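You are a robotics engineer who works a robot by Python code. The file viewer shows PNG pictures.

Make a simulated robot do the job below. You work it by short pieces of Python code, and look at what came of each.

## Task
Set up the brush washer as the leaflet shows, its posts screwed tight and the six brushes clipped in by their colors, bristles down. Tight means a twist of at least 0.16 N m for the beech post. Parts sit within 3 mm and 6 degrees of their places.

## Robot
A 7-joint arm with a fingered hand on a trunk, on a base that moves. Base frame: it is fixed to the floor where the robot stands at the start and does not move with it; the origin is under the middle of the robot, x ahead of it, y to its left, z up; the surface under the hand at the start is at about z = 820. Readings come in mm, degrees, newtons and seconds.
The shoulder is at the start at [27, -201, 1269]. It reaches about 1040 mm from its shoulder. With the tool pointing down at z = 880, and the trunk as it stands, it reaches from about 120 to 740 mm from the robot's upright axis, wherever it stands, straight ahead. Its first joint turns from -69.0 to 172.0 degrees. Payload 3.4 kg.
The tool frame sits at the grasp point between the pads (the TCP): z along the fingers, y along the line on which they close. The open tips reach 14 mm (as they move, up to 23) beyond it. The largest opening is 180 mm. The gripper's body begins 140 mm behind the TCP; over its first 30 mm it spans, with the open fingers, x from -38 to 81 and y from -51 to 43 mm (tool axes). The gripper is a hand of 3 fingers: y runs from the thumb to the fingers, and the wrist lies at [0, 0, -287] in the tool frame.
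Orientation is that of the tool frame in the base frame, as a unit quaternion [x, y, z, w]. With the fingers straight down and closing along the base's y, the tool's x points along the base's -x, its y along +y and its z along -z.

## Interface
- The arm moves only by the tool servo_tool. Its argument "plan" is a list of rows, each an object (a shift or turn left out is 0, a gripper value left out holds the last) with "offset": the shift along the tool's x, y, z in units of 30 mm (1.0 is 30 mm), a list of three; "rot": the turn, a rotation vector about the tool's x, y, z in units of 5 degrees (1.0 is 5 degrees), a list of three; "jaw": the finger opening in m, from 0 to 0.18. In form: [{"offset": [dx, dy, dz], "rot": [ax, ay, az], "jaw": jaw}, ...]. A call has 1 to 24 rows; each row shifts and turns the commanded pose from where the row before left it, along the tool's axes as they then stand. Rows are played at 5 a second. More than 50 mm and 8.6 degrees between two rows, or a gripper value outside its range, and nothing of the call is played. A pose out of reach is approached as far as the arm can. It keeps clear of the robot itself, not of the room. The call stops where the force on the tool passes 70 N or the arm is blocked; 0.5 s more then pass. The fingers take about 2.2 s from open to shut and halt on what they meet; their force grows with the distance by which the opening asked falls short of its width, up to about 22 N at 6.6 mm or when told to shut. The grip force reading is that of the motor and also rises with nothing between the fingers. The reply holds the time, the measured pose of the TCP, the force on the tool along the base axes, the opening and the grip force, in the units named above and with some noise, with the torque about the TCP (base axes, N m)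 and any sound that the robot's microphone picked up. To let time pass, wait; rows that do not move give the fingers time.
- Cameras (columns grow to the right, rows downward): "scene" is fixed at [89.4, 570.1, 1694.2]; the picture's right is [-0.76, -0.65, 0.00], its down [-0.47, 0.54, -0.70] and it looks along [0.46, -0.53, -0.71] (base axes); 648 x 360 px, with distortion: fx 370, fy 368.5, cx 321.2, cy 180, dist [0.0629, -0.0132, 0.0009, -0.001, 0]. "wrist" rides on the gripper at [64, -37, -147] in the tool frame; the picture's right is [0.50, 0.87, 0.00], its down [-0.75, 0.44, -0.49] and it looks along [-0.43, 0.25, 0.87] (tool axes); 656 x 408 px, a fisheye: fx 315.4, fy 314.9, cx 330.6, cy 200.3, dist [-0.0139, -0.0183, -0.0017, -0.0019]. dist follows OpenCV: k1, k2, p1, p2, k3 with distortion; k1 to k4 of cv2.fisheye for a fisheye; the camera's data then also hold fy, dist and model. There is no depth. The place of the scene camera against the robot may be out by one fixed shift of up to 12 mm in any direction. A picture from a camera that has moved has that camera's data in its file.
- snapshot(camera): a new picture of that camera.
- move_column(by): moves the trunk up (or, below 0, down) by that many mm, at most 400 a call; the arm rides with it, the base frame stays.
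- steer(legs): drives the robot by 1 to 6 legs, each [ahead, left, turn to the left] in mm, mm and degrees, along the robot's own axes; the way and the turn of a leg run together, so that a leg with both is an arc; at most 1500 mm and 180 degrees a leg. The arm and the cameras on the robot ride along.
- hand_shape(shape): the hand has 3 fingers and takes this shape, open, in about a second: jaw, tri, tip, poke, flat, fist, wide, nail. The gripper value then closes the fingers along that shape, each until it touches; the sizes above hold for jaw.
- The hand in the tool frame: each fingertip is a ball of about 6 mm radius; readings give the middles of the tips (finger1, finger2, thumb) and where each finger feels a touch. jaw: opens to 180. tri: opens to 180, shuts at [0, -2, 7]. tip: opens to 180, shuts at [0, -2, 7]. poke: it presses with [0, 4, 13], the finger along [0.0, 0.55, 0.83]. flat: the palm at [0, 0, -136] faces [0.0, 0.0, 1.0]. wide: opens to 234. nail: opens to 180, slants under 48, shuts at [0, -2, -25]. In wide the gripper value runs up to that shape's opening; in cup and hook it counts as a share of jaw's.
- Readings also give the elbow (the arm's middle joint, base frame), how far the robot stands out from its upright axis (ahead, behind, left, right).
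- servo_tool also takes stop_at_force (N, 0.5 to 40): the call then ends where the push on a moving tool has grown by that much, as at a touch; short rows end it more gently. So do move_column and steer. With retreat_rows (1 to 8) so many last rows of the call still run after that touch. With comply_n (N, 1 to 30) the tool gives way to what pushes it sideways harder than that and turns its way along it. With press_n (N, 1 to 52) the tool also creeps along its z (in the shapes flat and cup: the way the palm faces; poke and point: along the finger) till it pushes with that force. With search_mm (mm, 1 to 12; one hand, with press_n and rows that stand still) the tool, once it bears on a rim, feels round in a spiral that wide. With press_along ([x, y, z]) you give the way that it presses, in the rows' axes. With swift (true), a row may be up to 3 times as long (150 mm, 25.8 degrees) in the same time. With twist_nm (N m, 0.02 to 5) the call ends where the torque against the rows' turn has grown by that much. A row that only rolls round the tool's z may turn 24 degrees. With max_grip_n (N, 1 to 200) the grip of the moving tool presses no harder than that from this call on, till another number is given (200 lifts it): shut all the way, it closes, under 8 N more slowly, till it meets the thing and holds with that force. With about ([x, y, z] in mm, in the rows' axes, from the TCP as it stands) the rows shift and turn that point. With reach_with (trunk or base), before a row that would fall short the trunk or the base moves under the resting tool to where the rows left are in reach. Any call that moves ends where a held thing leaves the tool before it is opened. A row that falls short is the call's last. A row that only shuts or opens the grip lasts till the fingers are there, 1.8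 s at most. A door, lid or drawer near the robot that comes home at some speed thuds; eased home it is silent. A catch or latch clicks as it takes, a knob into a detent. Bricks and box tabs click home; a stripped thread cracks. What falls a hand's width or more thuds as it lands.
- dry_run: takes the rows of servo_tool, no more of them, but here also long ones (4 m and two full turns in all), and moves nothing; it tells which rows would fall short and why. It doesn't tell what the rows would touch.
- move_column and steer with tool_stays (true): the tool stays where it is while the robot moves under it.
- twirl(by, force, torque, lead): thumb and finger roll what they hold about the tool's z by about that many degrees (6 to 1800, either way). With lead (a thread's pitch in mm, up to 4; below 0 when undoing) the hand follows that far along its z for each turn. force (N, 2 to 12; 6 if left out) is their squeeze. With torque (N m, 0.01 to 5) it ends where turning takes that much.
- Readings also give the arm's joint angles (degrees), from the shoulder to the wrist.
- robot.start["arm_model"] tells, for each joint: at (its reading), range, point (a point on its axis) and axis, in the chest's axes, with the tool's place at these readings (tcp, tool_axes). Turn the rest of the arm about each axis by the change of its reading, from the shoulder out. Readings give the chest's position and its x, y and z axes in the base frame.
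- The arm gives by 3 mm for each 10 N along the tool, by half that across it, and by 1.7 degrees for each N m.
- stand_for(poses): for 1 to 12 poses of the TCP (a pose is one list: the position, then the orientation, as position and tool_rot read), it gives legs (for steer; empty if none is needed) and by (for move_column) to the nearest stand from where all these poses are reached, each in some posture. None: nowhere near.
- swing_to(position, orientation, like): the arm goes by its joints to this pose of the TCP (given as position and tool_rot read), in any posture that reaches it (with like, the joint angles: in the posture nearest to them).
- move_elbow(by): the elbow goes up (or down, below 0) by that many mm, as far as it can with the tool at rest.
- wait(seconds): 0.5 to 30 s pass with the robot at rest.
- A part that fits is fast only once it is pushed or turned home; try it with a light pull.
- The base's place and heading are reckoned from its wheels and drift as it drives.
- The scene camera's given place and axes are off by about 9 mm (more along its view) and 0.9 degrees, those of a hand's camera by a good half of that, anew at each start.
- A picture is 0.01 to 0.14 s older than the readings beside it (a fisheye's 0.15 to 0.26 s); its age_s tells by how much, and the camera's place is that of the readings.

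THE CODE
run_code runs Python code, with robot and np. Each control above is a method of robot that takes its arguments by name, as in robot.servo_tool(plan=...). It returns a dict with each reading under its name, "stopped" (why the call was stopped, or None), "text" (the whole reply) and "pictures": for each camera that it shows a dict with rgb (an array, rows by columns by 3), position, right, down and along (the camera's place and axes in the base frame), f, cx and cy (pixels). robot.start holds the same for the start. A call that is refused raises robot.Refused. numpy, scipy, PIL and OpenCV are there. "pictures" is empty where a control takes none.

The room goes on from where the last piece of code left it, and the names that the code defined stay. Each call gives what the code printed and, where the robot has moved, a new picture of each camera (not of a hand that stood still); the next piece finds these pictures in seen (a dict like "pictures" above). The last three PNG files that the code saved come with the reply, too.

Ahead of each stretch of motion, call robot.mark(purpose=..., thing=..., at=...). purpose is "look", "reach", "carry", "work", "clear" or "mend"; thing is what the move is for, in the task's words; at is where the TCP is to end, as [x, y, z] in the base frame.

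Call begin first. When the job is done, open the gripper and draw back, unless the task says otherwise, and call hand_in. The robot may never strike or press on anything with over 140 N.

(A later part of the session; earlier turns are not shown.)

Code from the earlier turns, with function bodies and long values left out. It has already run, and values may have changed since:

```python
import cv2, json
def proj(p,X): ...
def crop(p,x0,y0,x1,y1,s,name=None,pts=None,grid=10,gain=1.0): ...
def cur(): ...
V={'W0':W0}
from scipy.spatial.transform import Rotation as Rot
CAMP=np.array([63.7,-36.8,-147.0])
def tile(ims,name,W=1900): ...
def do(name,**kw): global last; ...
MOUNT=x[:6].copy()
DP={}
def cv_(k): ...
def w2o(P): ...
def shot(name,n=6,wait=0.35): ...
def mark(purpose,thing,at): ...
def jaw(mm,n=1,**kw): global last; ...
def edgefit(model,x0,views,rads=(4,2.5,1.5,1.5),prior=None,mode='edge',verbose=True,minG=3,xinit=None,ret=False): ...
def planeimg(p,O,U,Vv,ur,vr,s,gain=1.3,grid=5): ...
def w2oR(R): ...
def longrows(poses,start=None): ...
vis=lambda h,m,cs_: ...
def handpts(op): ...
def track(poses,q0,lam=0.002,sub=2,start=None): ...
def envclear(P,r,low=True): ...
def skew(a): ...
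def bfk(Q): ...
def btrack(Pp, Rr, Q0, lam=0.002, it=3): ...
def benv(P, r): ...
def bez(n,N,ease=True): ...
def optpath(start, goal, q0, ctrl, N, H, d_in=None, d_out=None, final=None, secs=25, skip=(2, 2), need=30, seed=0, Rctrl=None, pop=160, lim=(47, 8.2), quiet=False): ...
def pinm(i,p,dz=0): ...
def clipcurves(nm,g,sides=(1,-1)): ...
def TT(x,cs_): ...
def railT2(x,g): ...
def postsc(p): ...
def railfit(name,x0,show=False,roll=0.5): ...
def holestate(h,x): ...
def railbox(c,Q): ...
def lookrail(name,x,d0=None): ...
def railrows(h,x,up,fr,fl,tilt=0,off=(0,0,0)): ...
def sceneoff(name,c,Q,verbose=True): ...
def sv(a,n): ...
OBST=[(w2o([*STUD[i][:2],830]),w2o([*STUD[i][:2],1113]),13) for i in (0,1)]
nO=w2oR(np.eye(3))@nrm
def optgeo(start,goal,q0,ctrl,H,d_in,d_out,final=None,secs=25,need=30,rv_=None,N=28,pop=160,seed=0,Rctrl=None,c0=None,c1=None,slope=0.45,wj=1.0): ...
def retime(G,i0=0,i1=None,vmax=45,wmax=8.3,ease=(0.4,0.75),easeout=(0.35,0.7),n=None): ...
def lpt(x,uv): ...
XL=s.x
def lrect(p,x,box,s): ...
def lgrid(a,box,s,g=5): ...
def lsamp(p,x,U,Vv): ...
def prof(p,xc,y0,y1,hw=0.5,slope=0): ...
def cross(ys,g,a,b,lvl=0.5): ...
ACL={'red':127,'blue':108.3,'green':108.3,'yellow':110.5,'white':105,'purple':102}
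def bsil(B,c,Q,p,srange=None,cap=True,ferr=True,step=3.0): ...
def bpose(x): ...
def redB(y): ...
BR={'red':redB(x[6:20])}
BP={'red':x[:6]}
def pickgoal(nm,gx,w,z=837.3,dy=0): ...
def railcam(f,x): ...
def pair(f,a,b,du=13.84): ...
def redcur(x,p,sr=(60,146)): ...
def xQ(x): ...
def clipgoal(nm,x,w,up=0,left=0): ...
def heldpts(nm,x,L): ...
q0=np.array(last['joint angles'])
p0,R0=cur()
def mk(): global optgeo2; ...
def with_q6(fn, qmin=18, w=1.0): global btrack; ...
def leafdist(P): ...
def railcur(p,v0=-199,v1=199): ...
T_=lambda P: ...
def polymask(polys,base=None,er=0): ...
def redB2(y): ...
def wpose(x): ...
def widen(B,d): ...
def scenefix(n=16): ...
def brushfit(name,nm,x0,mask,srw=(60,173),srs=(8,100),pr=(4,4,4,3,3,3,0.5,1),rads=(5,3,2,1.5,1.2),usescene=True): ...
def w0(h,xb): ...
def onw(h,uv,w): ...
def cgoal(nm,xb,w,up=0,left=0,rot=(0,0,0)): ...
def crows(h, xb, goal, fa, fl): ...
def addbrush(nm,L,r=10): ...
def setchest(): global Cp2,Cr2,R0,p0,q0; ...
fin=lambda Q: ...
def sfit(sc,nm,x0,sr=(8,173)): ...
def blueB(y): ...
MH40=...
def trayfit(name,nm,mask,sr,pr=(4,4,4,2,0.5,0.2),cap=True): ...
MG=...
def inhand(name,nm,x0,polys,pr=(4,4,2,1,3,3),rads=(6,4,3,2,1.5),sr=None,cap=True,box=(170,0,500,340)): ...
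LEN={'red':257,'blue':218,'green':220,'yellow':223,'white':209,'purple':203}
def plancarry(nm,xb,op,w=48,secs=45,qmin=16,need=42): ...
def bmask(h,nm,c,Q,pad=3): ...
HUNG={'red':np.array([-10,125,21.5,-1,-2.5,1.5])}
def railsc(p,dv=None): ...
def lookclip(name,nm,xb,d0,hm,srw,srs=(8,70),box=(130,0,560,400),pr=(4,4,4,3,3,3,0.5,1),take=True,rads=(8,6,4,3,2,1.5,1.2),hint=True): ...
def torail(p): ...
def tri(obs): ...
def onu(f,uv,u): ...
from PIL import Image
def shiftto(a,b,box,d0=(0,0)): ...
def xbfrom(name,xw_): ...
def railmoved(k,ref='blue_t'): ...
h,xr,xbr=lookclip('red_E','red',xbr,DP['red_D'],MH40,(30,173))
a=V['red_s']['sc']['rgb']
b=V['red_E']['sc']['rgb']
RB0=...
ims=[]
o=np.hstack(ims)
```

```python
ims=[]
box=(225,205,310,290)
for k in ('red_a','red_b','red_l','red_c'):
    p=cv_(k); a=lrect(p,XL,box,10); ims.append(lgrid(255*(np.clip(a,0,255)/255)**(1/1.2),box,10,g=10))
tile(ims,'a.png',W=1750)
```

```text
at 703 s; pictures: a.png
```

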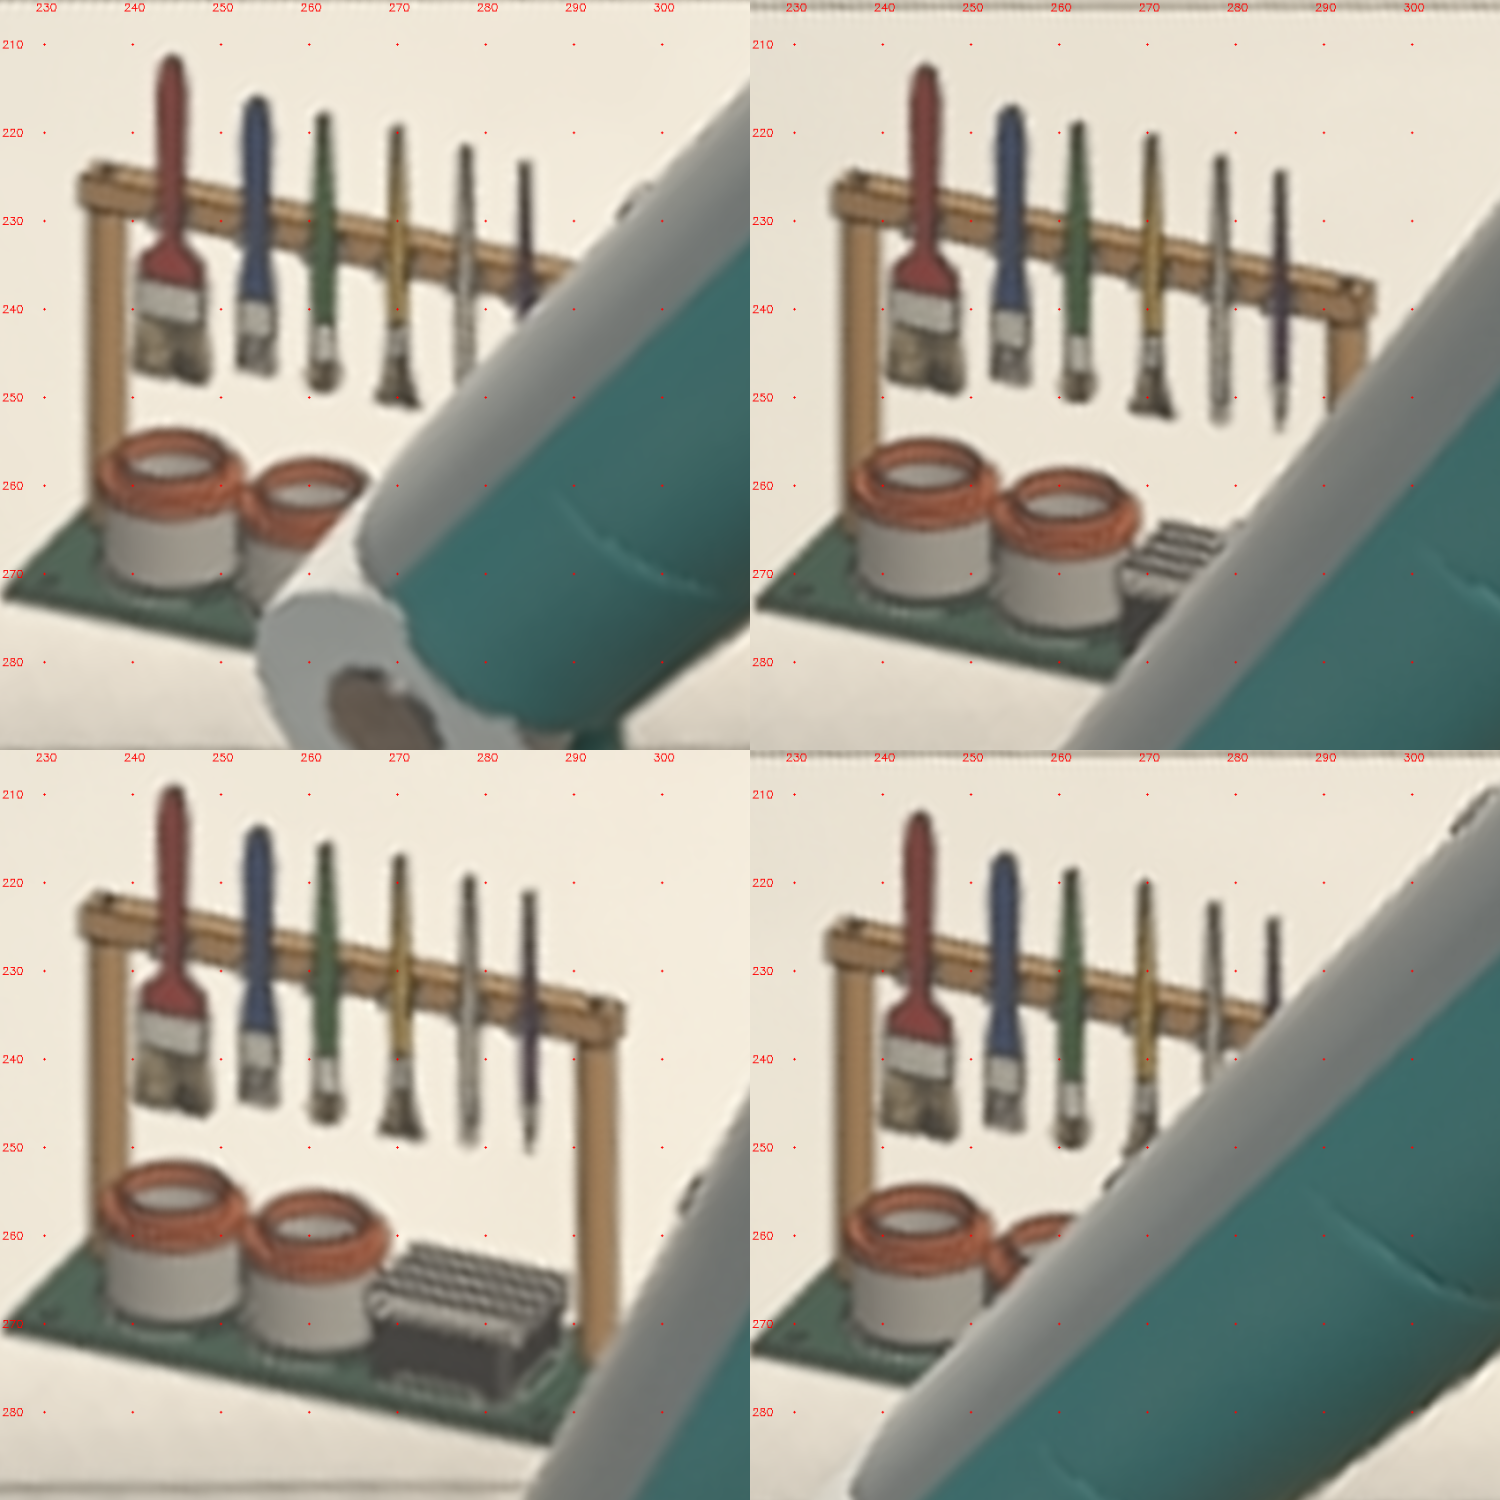

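```python
ACL.update({'green':110.2,'yellow':111.8,'white':107.6,'purple':104.7}); LEN.update({'green':220,'yellow':222,'white':213.5,'purple':207.5})
addbrush('blue',218,11); OBST[-1]=(OBST[-1][0]+[0,0,3],OBST[-1][1]+[0,0,3],12)
def roundB(nm,y):
    s=np.array([y[0]*0.95,30,60,90,120,y[6]-2]); b=np.array(y[:6]); return {'a':ACL[nm],'s':s,'b':b,'c':b.copy(),'f':[(y[6],y[5],y[5],2)],'smax':y[6]-4}
RY={'green':[4.0,5.2,6.6,7.6,7.9,6.8,163],'yellow':[3.2,4.2,5.3,6.2,6.5,5.9,156],'white':[3.2,4.0,4.8,5.6,5.9,5.3,163],'purple':[3.0,3.6,4.3,4.9,5.2,4.9,162]}
ims=[]
for nm,ks in (('green',('blue_a','blue_b')),('white',('blue_a','blue_b')),('purple',('blue_a','blue_b')),('yellow',('red_a','red_c'))):
    e,f,dia=RB0[nm]; e=np.array(e,float); u=(e-f)/np.linalg.norm(e-np.array(f)); c=e-u*ACL[nm]; y=RY[nm]
    x0=np.r_[c,828+y[4]-0.2,np.degrees(np.arctan2(u[1],u[0]))+180,0,0,y,0,0]
    vs=[cv_(k) for k in ks]
    for p,k in zip(vs,ks): p['mask']=polymask(MH40,er=2)
    def m(x,p):
        c_,Q=bpose(x[:6]); 
        if p is vs[1]: c_=c_+[x[13],x[14],0]
        return bsil(roundB(nm,x[6:13]),c_,Q,p,srange=(6,155),step=2)
    x=edgefit(m,x0,vs,rads=(4,3,2,1.5,1.2),prior=[3,3,0.3,1.5,0.8,0.01]+[0.6]*6+[3,1,1],minG=5)
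    BP[nm]=x[:6].copy(); RY[nm]=x[6:13].copy(); BR[nm]=roundB(nm,RY[nm])
    if nm in('green','purple','yellow'): ims.append(crop(vs[0],240,60,540,400,2.9 ,pts=vis(vs[0],vs[0]['mask'],m(x,vs[0])),grid=0))
tile(ims,'a.png')
```

```text
[604.56 369.55 835.71 265.85  -0.19  -0.     4.36   5.25   6.3    7.06
   7.91   6.85 163.07   0.41  -0.05] n 159 med 0.17
[637.6  359.56 833.68 265.73  -0.75  -0.     2.57   3.5    4.14   4.72
   5.13   4.55 162.77   0.69  -0.05] n 248 med 0.12
[662.64 358.33 832.95 264.69  -0.06  -0.     2.57   3.23   3.23   2.96
   2.99   4.29 160.13   0.52  -0.3 ] n 229 med 0.17
[632.42 116.27 834.27 265.94  -0.05  -0.     2.81   3.8    4.85   5.48
   5.95   5.17 155.18  -0.71  -1.54] n 213 med 0.15
at 703 s; pictures: a.png
```

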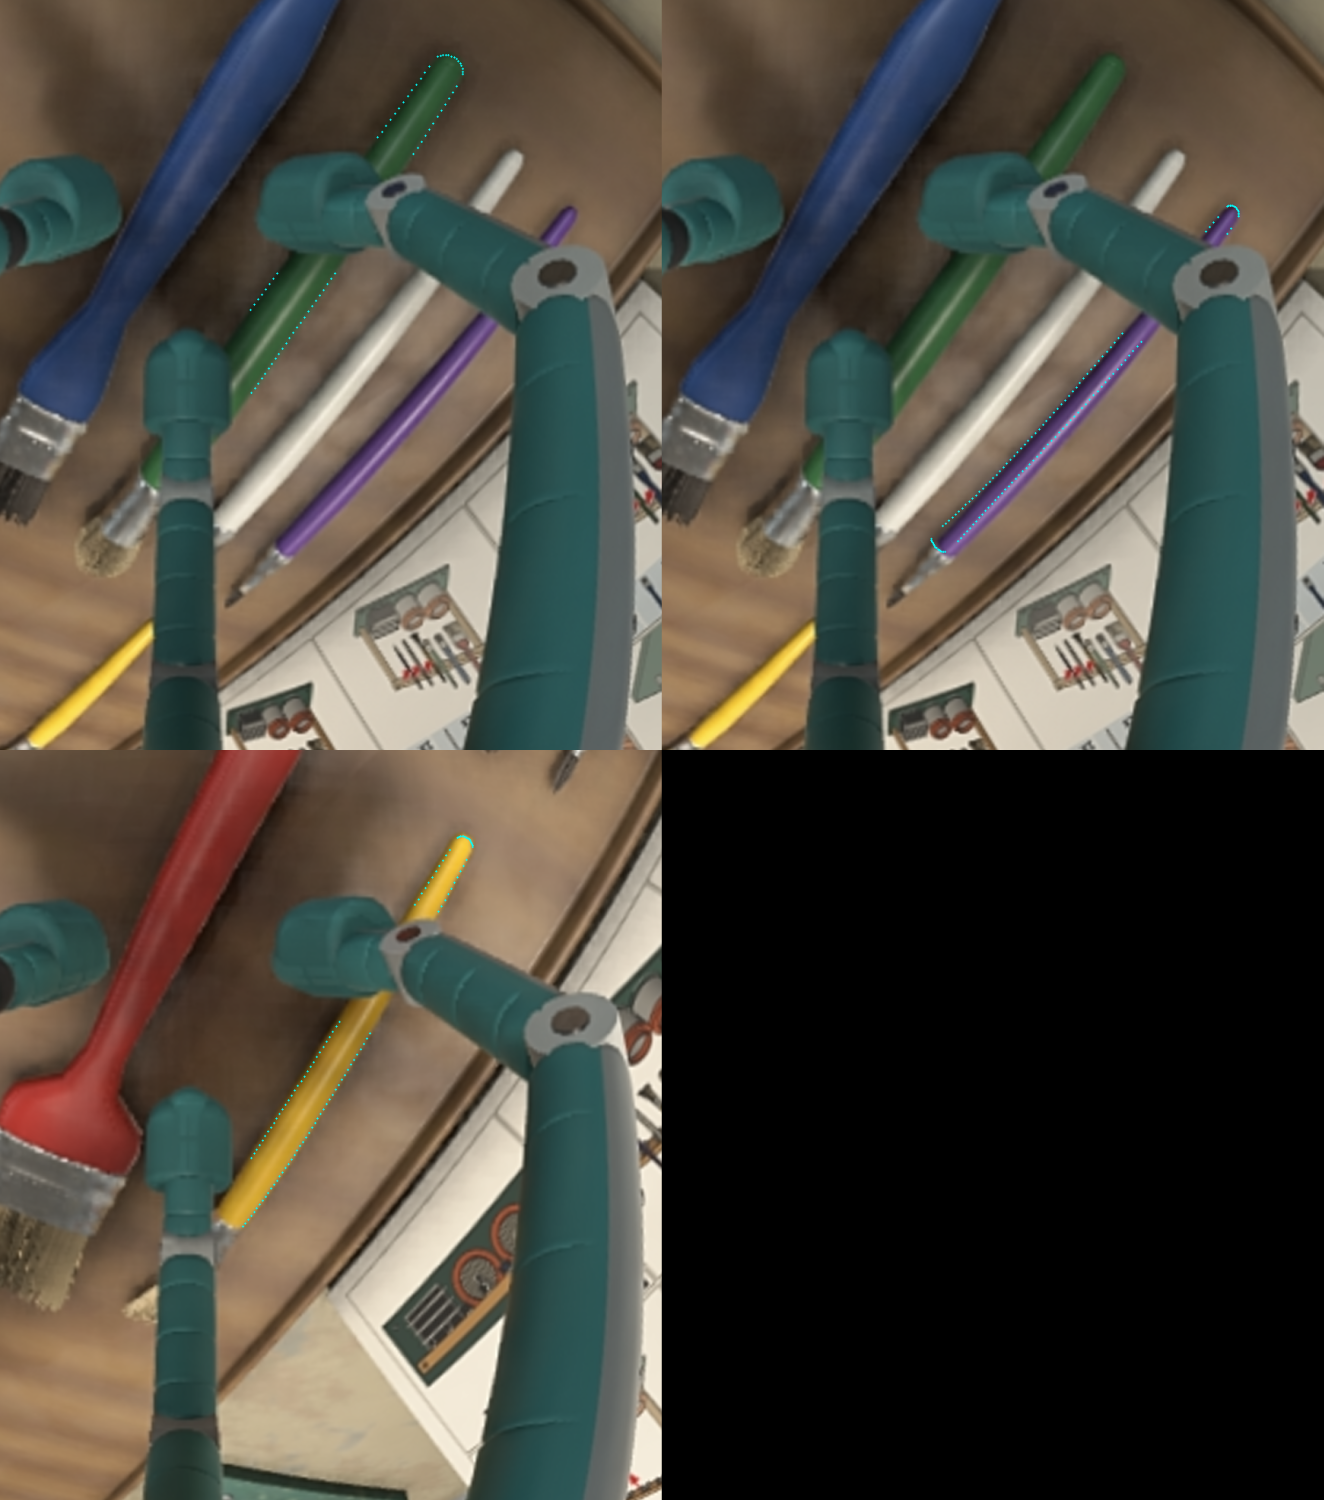

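```python
RY['purple']=np.array([2.5,3.1,3.7,4.3,4.7,4.3,161]); BR['purple']=roundB('purple',RY['purple']); BP['purple'][:2]+=[1.2,0]
def plango(nm,gx,w,op,back,rise,secs=45,zpre=864,dy=0):
    setchest(); ps0=[(p0-nO*b+[0,0,z],R0) for b,z in zip(back,rise)]
    t,Q=pickgoal(nm,gx,w,z=zpre,dy=dy); Pg=w2o(t); Rg=w2oR(Q); pa=ps0[-1][0]
    Q0_,e=track(ps0,q0); H=handpts(op)[::2]
    ctrl=[pa+(Pg-pa)*s+np.array([-70,0,35])*np.sin(np.pi*s) for s in (.15,.38,.62,.85)]
    G=with_q6(lambda:optgeo((pa,R0),(Pg,Rg),Q0_[-1],ctrl,H,-nO*70,np.array([0,0,65.]),secs=secs,need=45,slope=0.55),qmin=14)
    for vm,wm in ((40,7.5),(44,8),(47,8.4)):
        ps=retime(G,wmax=wm,vmax=vm,ease=(0.35,0.6,0.85),easeout=(0.25,0.55,0.85))
        if len(ps)+len(ps0)<=24: break
    ps=ps0+ps; Q_,e=track(ps,q0); print(len(ps),'rows',e)
    for (p,R),q in list(zip(ps,Q_[1:])): print(p.round(0),R[:,2].round(2),R[:,0].round(2),q.round(0))
    print(robot.dry_run(plan=longrows(ps[:24],(p0,R0)))['text'][:60]); return ps
ps=plango('green',32,13.5,40,[1.5,8,19,32],[3,4.5,5,5])
```

```text
gens 65 cost 614
len 707 turn 129; clear [22. 31. 39. 45. 51. 58. 75. 79. 71. 57. 46. 45. 47. 48. 48. 48. 48. 46.
 45. 45. 46. 49. 53. 52. 45. 36. 25. 10.] arm 126.0 
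  end [[70.0, -17.0, -71.0, 47.0, -122.0, 93.0, -120.0], [64.0, -19.0, -61.0, 49.0, -134.0, 98.0, -123.0]] maxstep 7.0 margin 4.0 min|q6| 17.0 err 0.0 elbow [ 441.   88. 1148.]
24 rows 0.0011248937374721893
[ 787. -215. 1142.] [ 0.98 -0.02  0.18] [-0.18 -0.01  0.98] [  12.   32.    6.  103. -143.   15.  -92.]
[ 780. -215. 1144.] [ 0.98 -0.02  0.18] [-0.18 -0.01  0.98] [  11.   32.    7.  104. -143.   16.  -92.]
[ 769. -213. 1144.] [ 0.98 -0.02  0.18] [-0.18 -0.01  0.98] [  10.   32.    8.  106. -143.   16.  -92.]
[ 756. -212. 1144.] [ 0.98 -0.02  0.18] [-0.18 -0.01  0.98] [   8.   31.   10.  109. -143.   17.  -92.]
[ 743. -205. 1142.] [ 0.99 -0.01  0.16] [-0.16 -0.    0.99] [   5.   32.   10.  111. -142.   18.  -92.]
[ 732. -185. 1132.] [0.99 0.04 0.12] [-0.12  0.03  0.99] [   4.   35.    9.  114. -141.   20.  -93.]
[ 727. -155. 1118.] [0.99 0.12 0.04] [-0.05  0.08  1.  ] [   4.   39.    6.  115. -138.   23.  -93.]
[ 725. -118. 1100.] [ 0.98  0.21 -0.04] [0.02 0.13 0.99] [   6.   43.    1.  116. -135.   26.  -94.]
[ 725.  -80. 1083.] [ 0.95  0.29 -0.13] [0.08 0.19 0.98] [  10.   46.   -5.  115. -132.   30.  -96.]
[ 723.  -42. 1066.] [ 0.91  0.36 -0.22] [0.13 0.24 0.96] [  15.   47.  -11.  115. -129.   34.  -98.]
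[ 720.   -3. 1049.] [ 0.85  0.42 -0.31] [0.18 0.31 0.93] [  21.   47.  -17.  114. -126.   39. -101.]
[ 715.   35. 1034.] [ 0.79  0.47 -0.4 ] [0.22 0.38 0.9 ] [  26.   45.  -23.  113. -124.   46. -104.]
[ 708.   72. 1020.] [ 0.71  0.51 -0.49] [0.25 0.46 0.85] [  32.   42.  -27.  111. -123.   53. -106.]
[ 701.  107. 1005.] [ 0.63  0.52 -0.58] [0.27 0.55 0.79] [  37.   38.  -32.  109. -122.   60. -107.]
[694. 141. 991.] [ 0.54  0.52 -0.66] [0.28 0.63 0.73] [  43.   34.  -37.  105. -122.   67. -109.]
[689. 174. 975.] [ 0.44  0.51 -0.74] [0.28 0.7  0.65] [  47.   29.  -41.  101. -121.   73. -111.]
[684. 206. 958.] [ 0.34  0.48 -0.81] [0.27 0.77 0.57] [  52.   24.  -45.   95. -121.   79. -113.]
[678. 240. 939.] [ 0.24  0.43 -0.87] [0.26 0.84 0.48] [  55.   18.  -49.   87. -121.   83. -115.]
[668. 277. 923.] [ 0.16  0.35 -0.92] [0.23 0.9  0.38] [  59.   11.  -53.   80. -122.   88. -116.]
[653. 314. 910.] [ 0.1   0.26 -0.96] [0.2  0.94 0.27] [  62.    3.  -57.   74. -124.   91. -116.]
[636. 351. 898.] [ 0.06  0.16 -0.99] [0.15 0.97 0.16] [  65.   -4.  -61.   65. -125.   94. -117.]
[621. 381. 886.] [ 0.02  0.07 -1.  ] [0.11 0.99 0.07] [  66.  -12.  -64.   57. -127.   96. -119.]
[611. 399. 874.] [ 0.    0.01 -1.  ] [0.08 1.   0.01] [  67.  -17.  -65.   50. -128.   96. -121.]
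[609. 404. 864.] [-0. -0. -1.] [ 0.07  1.   -0.  ] [  67.  -18.  -66.   48. -128.   96. -122.]
every row is in reach
fingertips at the last pose, as now be
at 703 s; pictures: scene, wrist
```

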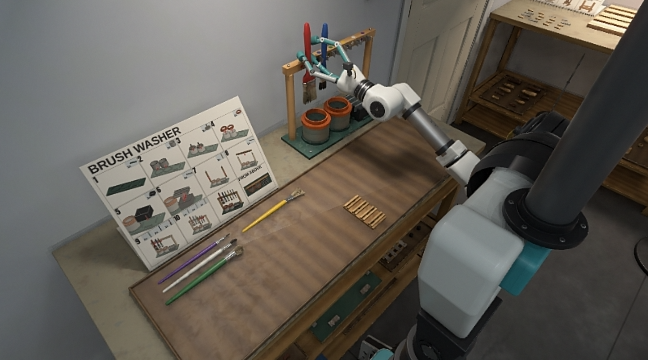

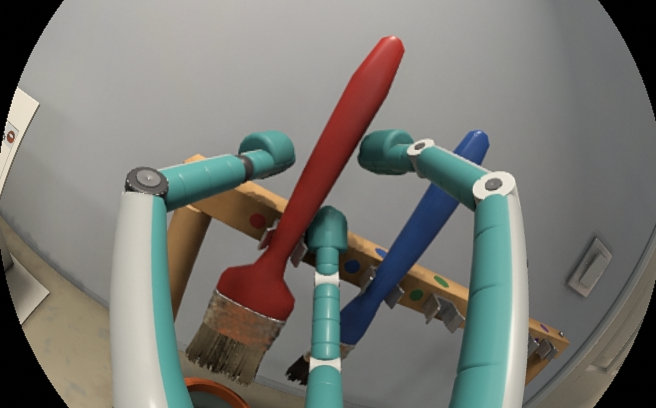

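```python
mark('clear','red brush',ps[3][0])
rows=longrows(ps,(p0,R0)); rows[10]['jaw']=0.026
r=do('servo_tool',plan=rows[:4],max_grip_n=6.5)
mark('reach','green brush',ps[-1][0])
r=do('servo_tool',plan=rows[4:])
h=shot('green_a',8,wait=0.4); V['green_a']['sc']=scenefix(); railmoved('green_a')
a=V['red_E']['sc']['rgb']; b=V['green_a']['sc']['rgb']; print('red top',shiftto(a,b,(299,17,313,33)))
crop(h,170,0,560,400,3.3,'a.png',pts=proj(h,np.vstack(bsil(BR['green'],*bpose(BP['green']),h,srange=(6,158)))),grid=20); None
```

```text
t 704.2 stopped: None | pos [758.5, -211.2, 1143.1] z [ 0.983 -0.023  0.18 ] y [-0.019 -1.    -0.02 ] F [-0.4, 0.2, 0.2] T [0.01, 0.01, -0.01] open 39.2 gf 0.1
   q [7.8, 30.4, 9.8, 109.4, -143.5, 17.7, -92.6] tips [[23.7, 13.0, 8.3], [-23.3, 15.3, 6.3], [0.4, -25.5, 8.3]]
    {"joints allow a turn about the tool's z of": [340.0, -110.0]}
t 709.2 stopped: None | pos [613.4, 404.1, 865.3] z [ 0.001  0.001 -1.   ] y [ 0.997 -0.075  0.001] F [0.0, -0.3, 0.9] T [-0.02, 0.0, 0.01] open 24.3 gf 0.1
   q [67.6, -18.0, -66.5, 48.0, -127.8, 95.6, -121.1] tips [[17.1, 9.2, 7.1], [-17.0, 9.2, 6.5], [-0.2, -18.7, 8.7]]
    {"joints allow a turn about the tool's z of": [300.0, -50.0]}
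scene shift [ 0.5  -1.45]
rail L [ 0.02 -0.  ] rail R [-0.02  0.03] blue top [ 0.06 -0.07]
red top (array([0.03408586, 0.05177304]), np.float64(1.2246745073157466))
at 709 s; pictures: scene, wrist, a.png
```

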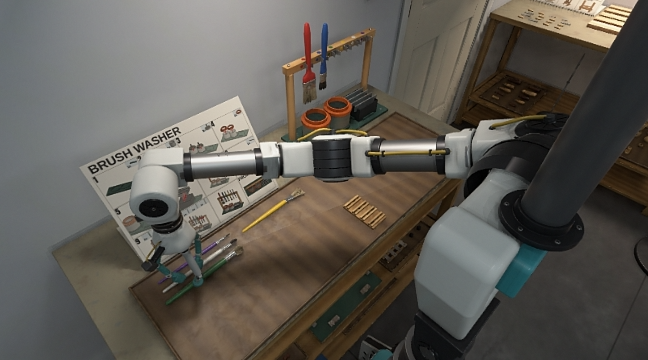

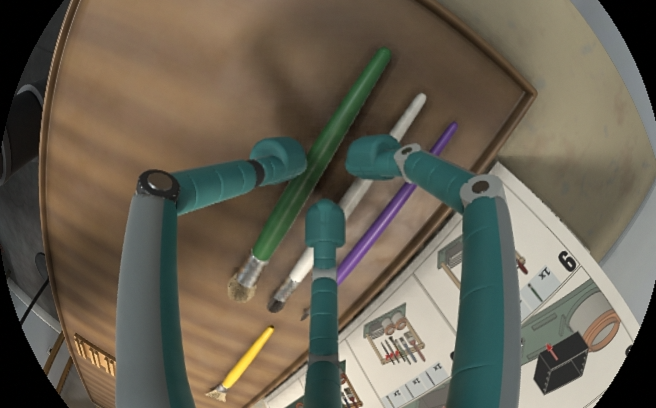

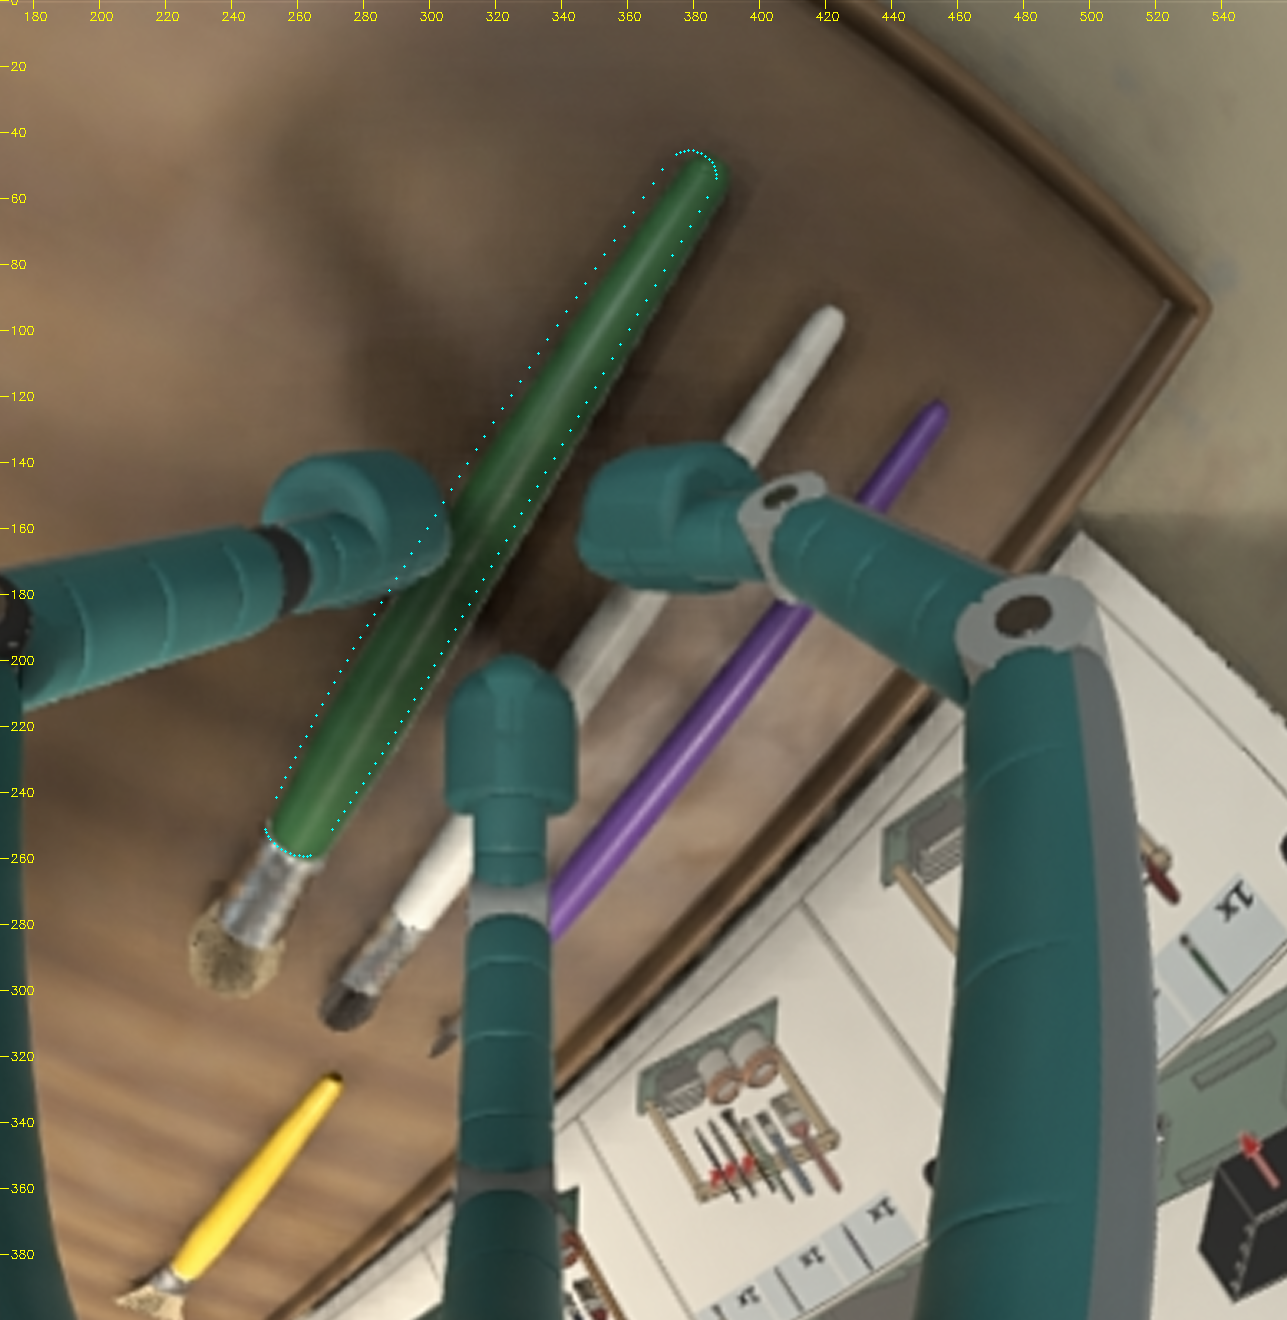

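```python
def handmask(rd,pad=5):
    # fingertip barrels and links from the readings, plus the fixed upper links
    f={'position':CAMP+MOUNT[:3],'f':None}
    return None
MH24=[[(246,160),(256,138),(285,132),(303,143),(310,165),(300,180),(262,196),(175,220),(180,408),(105,408),(112,200),(135,165),(180,168)],
      [(340,165),(350,137),(390,129),(402,138),(422,140),(475,168),(505,178),(526,260),(526,408),(442,408),(458,300),(456,216),(405,185),(360,184)],
      [(324,193),(345,204),(350,248),(341,252),(345,408),(299,408),(307,252),(300,248),(302,206)]]
def roundfit(name,nm,hm,x0=None,shape=0.4,zp=0.3,rads=(5,3,2,1.5,1.2),show=True):
    h=cv_(name); h['mask']=polymask(hm,er=1); x0=np.r_[BP[nm] if x0 is None else x0,RY[nm]]
    m=lambda x,p:bsil(roundB(nm,x[6:13]),*bpose(x[:6]),p,srange=(6,x0[12]-3),step=2)
    x=edgefit(m,x0,[h],rads=rads[:2],prior=[4,4,zp,1.5,0.3,0.01]+[0.02]*6+[0.1],minG=5,verbose=False)
    x=edgefit(m,x,[h],rads=rads[2:],prior=[4,4,zp,1.5,0.3,0.01]+[shape]*6+[shape*5],minG=5)
    c,Q=bpose(x[:6]); t,R=h['T']; xb=np.r_[R.T@(c-t),np.degrees(Rot.from_matrix(R.T@Q).as_rotvec())]; print(nm,'in tool',xb.round(1))
    return h,x,xb,vis(h,h['mask'],m(x,h))
pts=[]; FX={}
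for nm in ('green','white','purple'):
    x0=BP[nm].copy(); x0[0]+=1.5
    h,x,xb_,p_=roundfit('green_a',nm,MH24,x0=x0,rads=(5,3,2,1.5,1.2) if nm=='green' else (2.5,2,1.5,1.2)); FX[nm]=(x,xb_); pts.append(p_)
crop(h,200,20,500,330,4.2,'a.png',pts=np.vstack(pts),grid=20); None
```

```text
[606.27 370.45 836.01 265.32  -0.31  -0.     4.34   5.34   6.55   7.63
   7.73   7.08 163.81] n 163 med 0.18
green in tool [-31.8  -7.4  29.8   0.1  -0.2   0.3]
[638.84 359.71 833.68 265.35  -0.64  -0.     2.83   3.83   4.57   5.35
   5.26   4.86 162.4 ] n 85 med 0.11
white in tool [-40.1  25.9  32.2   0.1  -0.6   0.3]
[663.49 357.09 832.94 263.5   -0.03  -0.     2.55   3.29   3.55   4.78
   4.56   4.4  161.01] n 72 med 0.22
purple in tool [-40.8  50.7  33.    0.1   0.    2.1]
at 709 s; pictures: a.png
```

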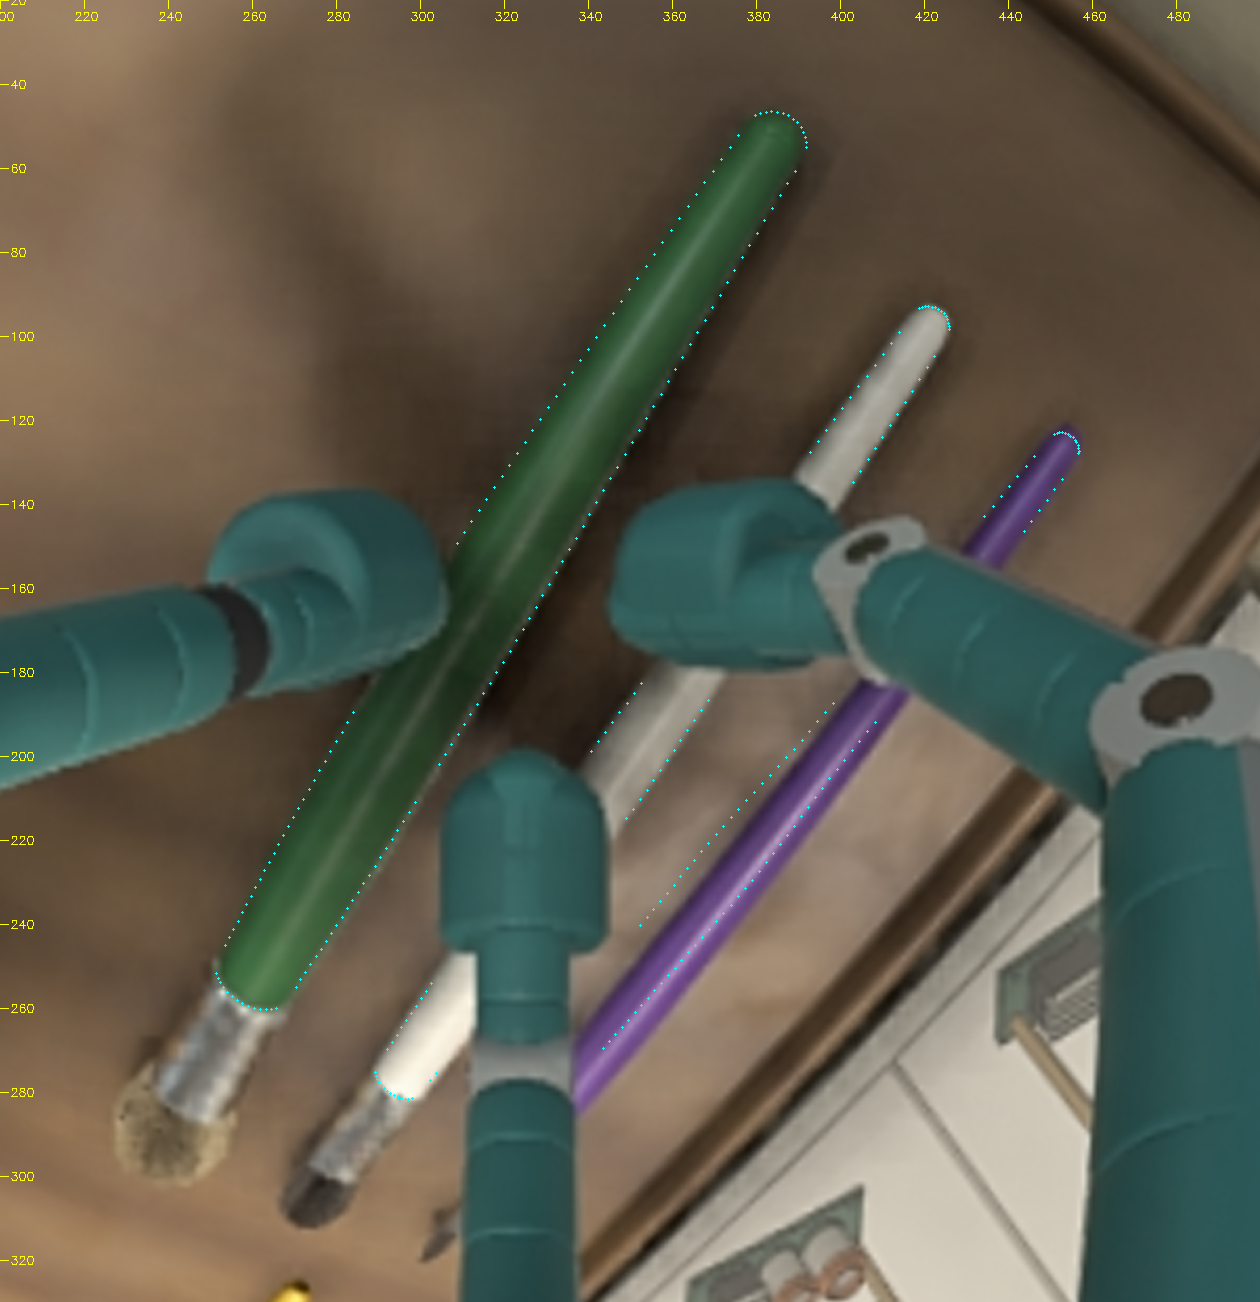

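```python
x,xb_=FX['green']; BP['green']=x[:6].copy(); RY['green']=x[6:13].copy(); BR['green']=roundB('green',RY['green'])
x,_=FX['white']; BP['white']=x[:6].copy(); RY['white']=x[6:13].copy(); BR['white']=roundB('white',RY['white'])
def descend(xb_,gx,yc,dz,steps=(.2,.3,.25,.15,.1)):
    # xb_: clip point in the tool; puts the pinch gx toward the handle's end, the axis at y=yc
    ya=xb_[1]+gx*np.radians(xb_[5]); d=np.array([xb_[0]+gx,ya-yc]); rows=[]
    for i,s in enumerate(steps):
        f=(0.7,0.3,0,0,0,0,0)[i]; rows.append({'offset':[d[0]*f/30,d[1]*f/30,dz*s/30],'rot':[0,0,xb_[5]*f/5]})
    print('lateral',d.round(1)); return rows
rows=descend(xb_,32,-4.75,25.5)
setchest(); mark('reach','green brush',p0+R0@np.array([0,-2.5,24]))
r=do('servo_tool',plan=rows,stop_at_force=2.5)
shot('green_b',8,wait=0.4); h,x,xb_,p_=roundfit('green_b','green',MH24,shape=0.15)
crop(h,200,0,500,340,4.0,'a.png',pts=p_,grid=20); None
```

```text
lateral [ 0.2 -2.4]
t 711.2 stopped: stopped in row 5: the force on the tool changed by as much as was asked; the commanded pose now lies on the row's line, as far along as the tool got | pos [611.7, 405.6, 840.3] z [ 0.001  0.001 -1.   ] y [ 0.997 -0.075  0.001] F [0.0, -0.2, 1.0] T [0.0, -0.01, 0.02] open 24.6 gf 0.1
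   q [65.9, -18.2, -68.0, 46.7, -128.2, 93.1, -121.4] tips [[17.1, 9.2, 7.1], [-17.4, 9.8, 6.7], [-0.2, -18.7, 8.7]]
    {'touch': [[17.1, 8.8, 14.9], None, None], "joints allow a turn about the tool's z of": [300.0, -50.0], 'stopped in row 5': "the force on the tool changed by as much as was asked; the commanded pose now lies on the row's line, as far along as the tool got"}
[604.52 370.86 835.52 265.75   0.01  -0.     4.35   5.36   6.51   7.68
   7.79   6.99 162.53] n 150 med 0.21
green in tool [-33.1  -5.5   3.9   0.1  -0.1  -0.1]
at 711 s; pictures: scene, wrist, a.png
```

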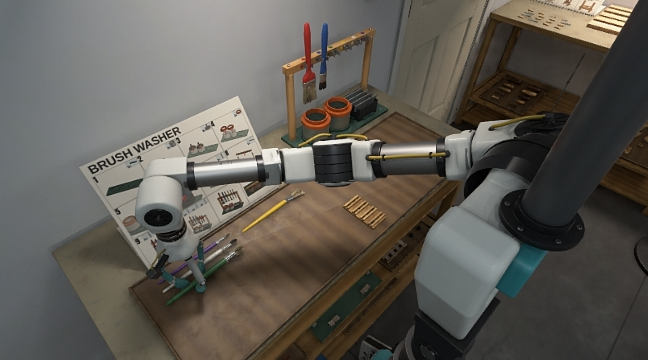

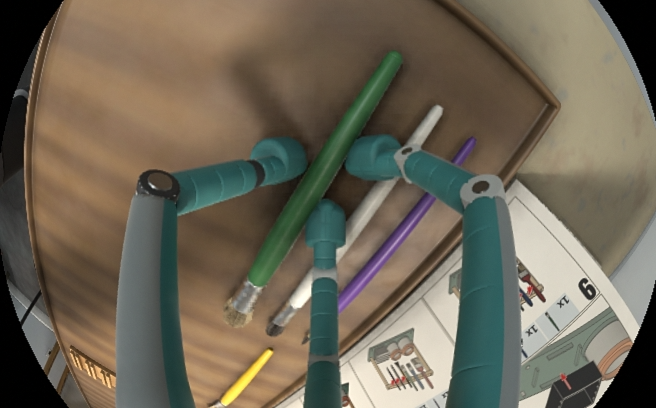

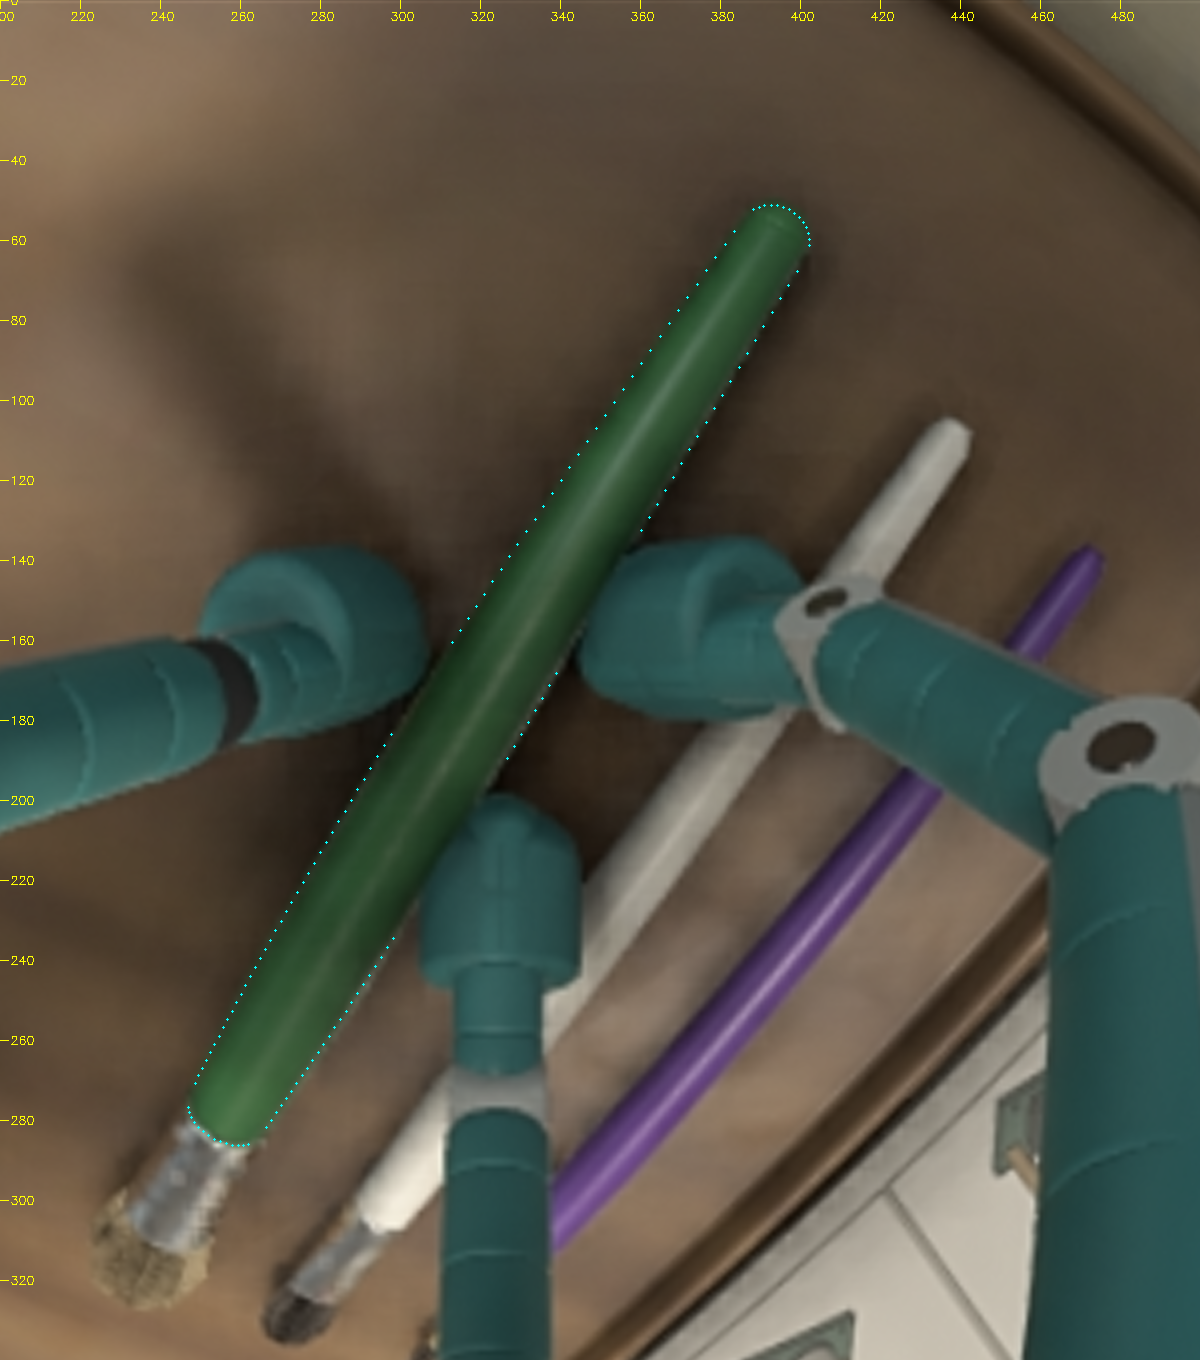

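```python
mark('reach','green brush',cur()[0]+[0,0,1.2])
r=do('servo_tool',plan=[{'offset':[0,-0.4/30,-1.2/30],'jaw':0.0194},{},{'jaw':0.0146},{},{}],max_grip_n=6.5)
shot('green_g',8,wait=0.4); xg=inhand('green_g','green',xb_+[0,0.5,1.5,0,0,0],MG,sr=(6,158),box=(170,0,500,340))
```

```text
t 712.5 stopped: None | pos [611.0, 405.7, 840.4] z [ 0.001  0.001 -1.   ] y [ 0.997 -0.075  0.001] F [-0.5, 0.1, -0.4] T [0.02, -0.01, -0.01] open 18.3 gf 6.4
   q [66.0, -18.1, -67.9, 46.8, -128.2, 93.2, -121.4] tips [[7.5, 5.1, 3.8], [-8.3, 6.8, 5.4], [-0.3, -14.9, 6.2]]
    {'mean force': [0.21, -0.29, -0.09], 'touch': [[7.8, 2.4, 4.6], [-8.4, 2.8, 5.8], [0.0, -11.1, 6.7]], "joints allow a turn about the tool's z of": [300.0, -50.0]}
[-32.13  -5.63   4.2    0.1    0.9    0.55] n 140 med 0.22
at 713 s; pictures: scene, wrist, a.png
```

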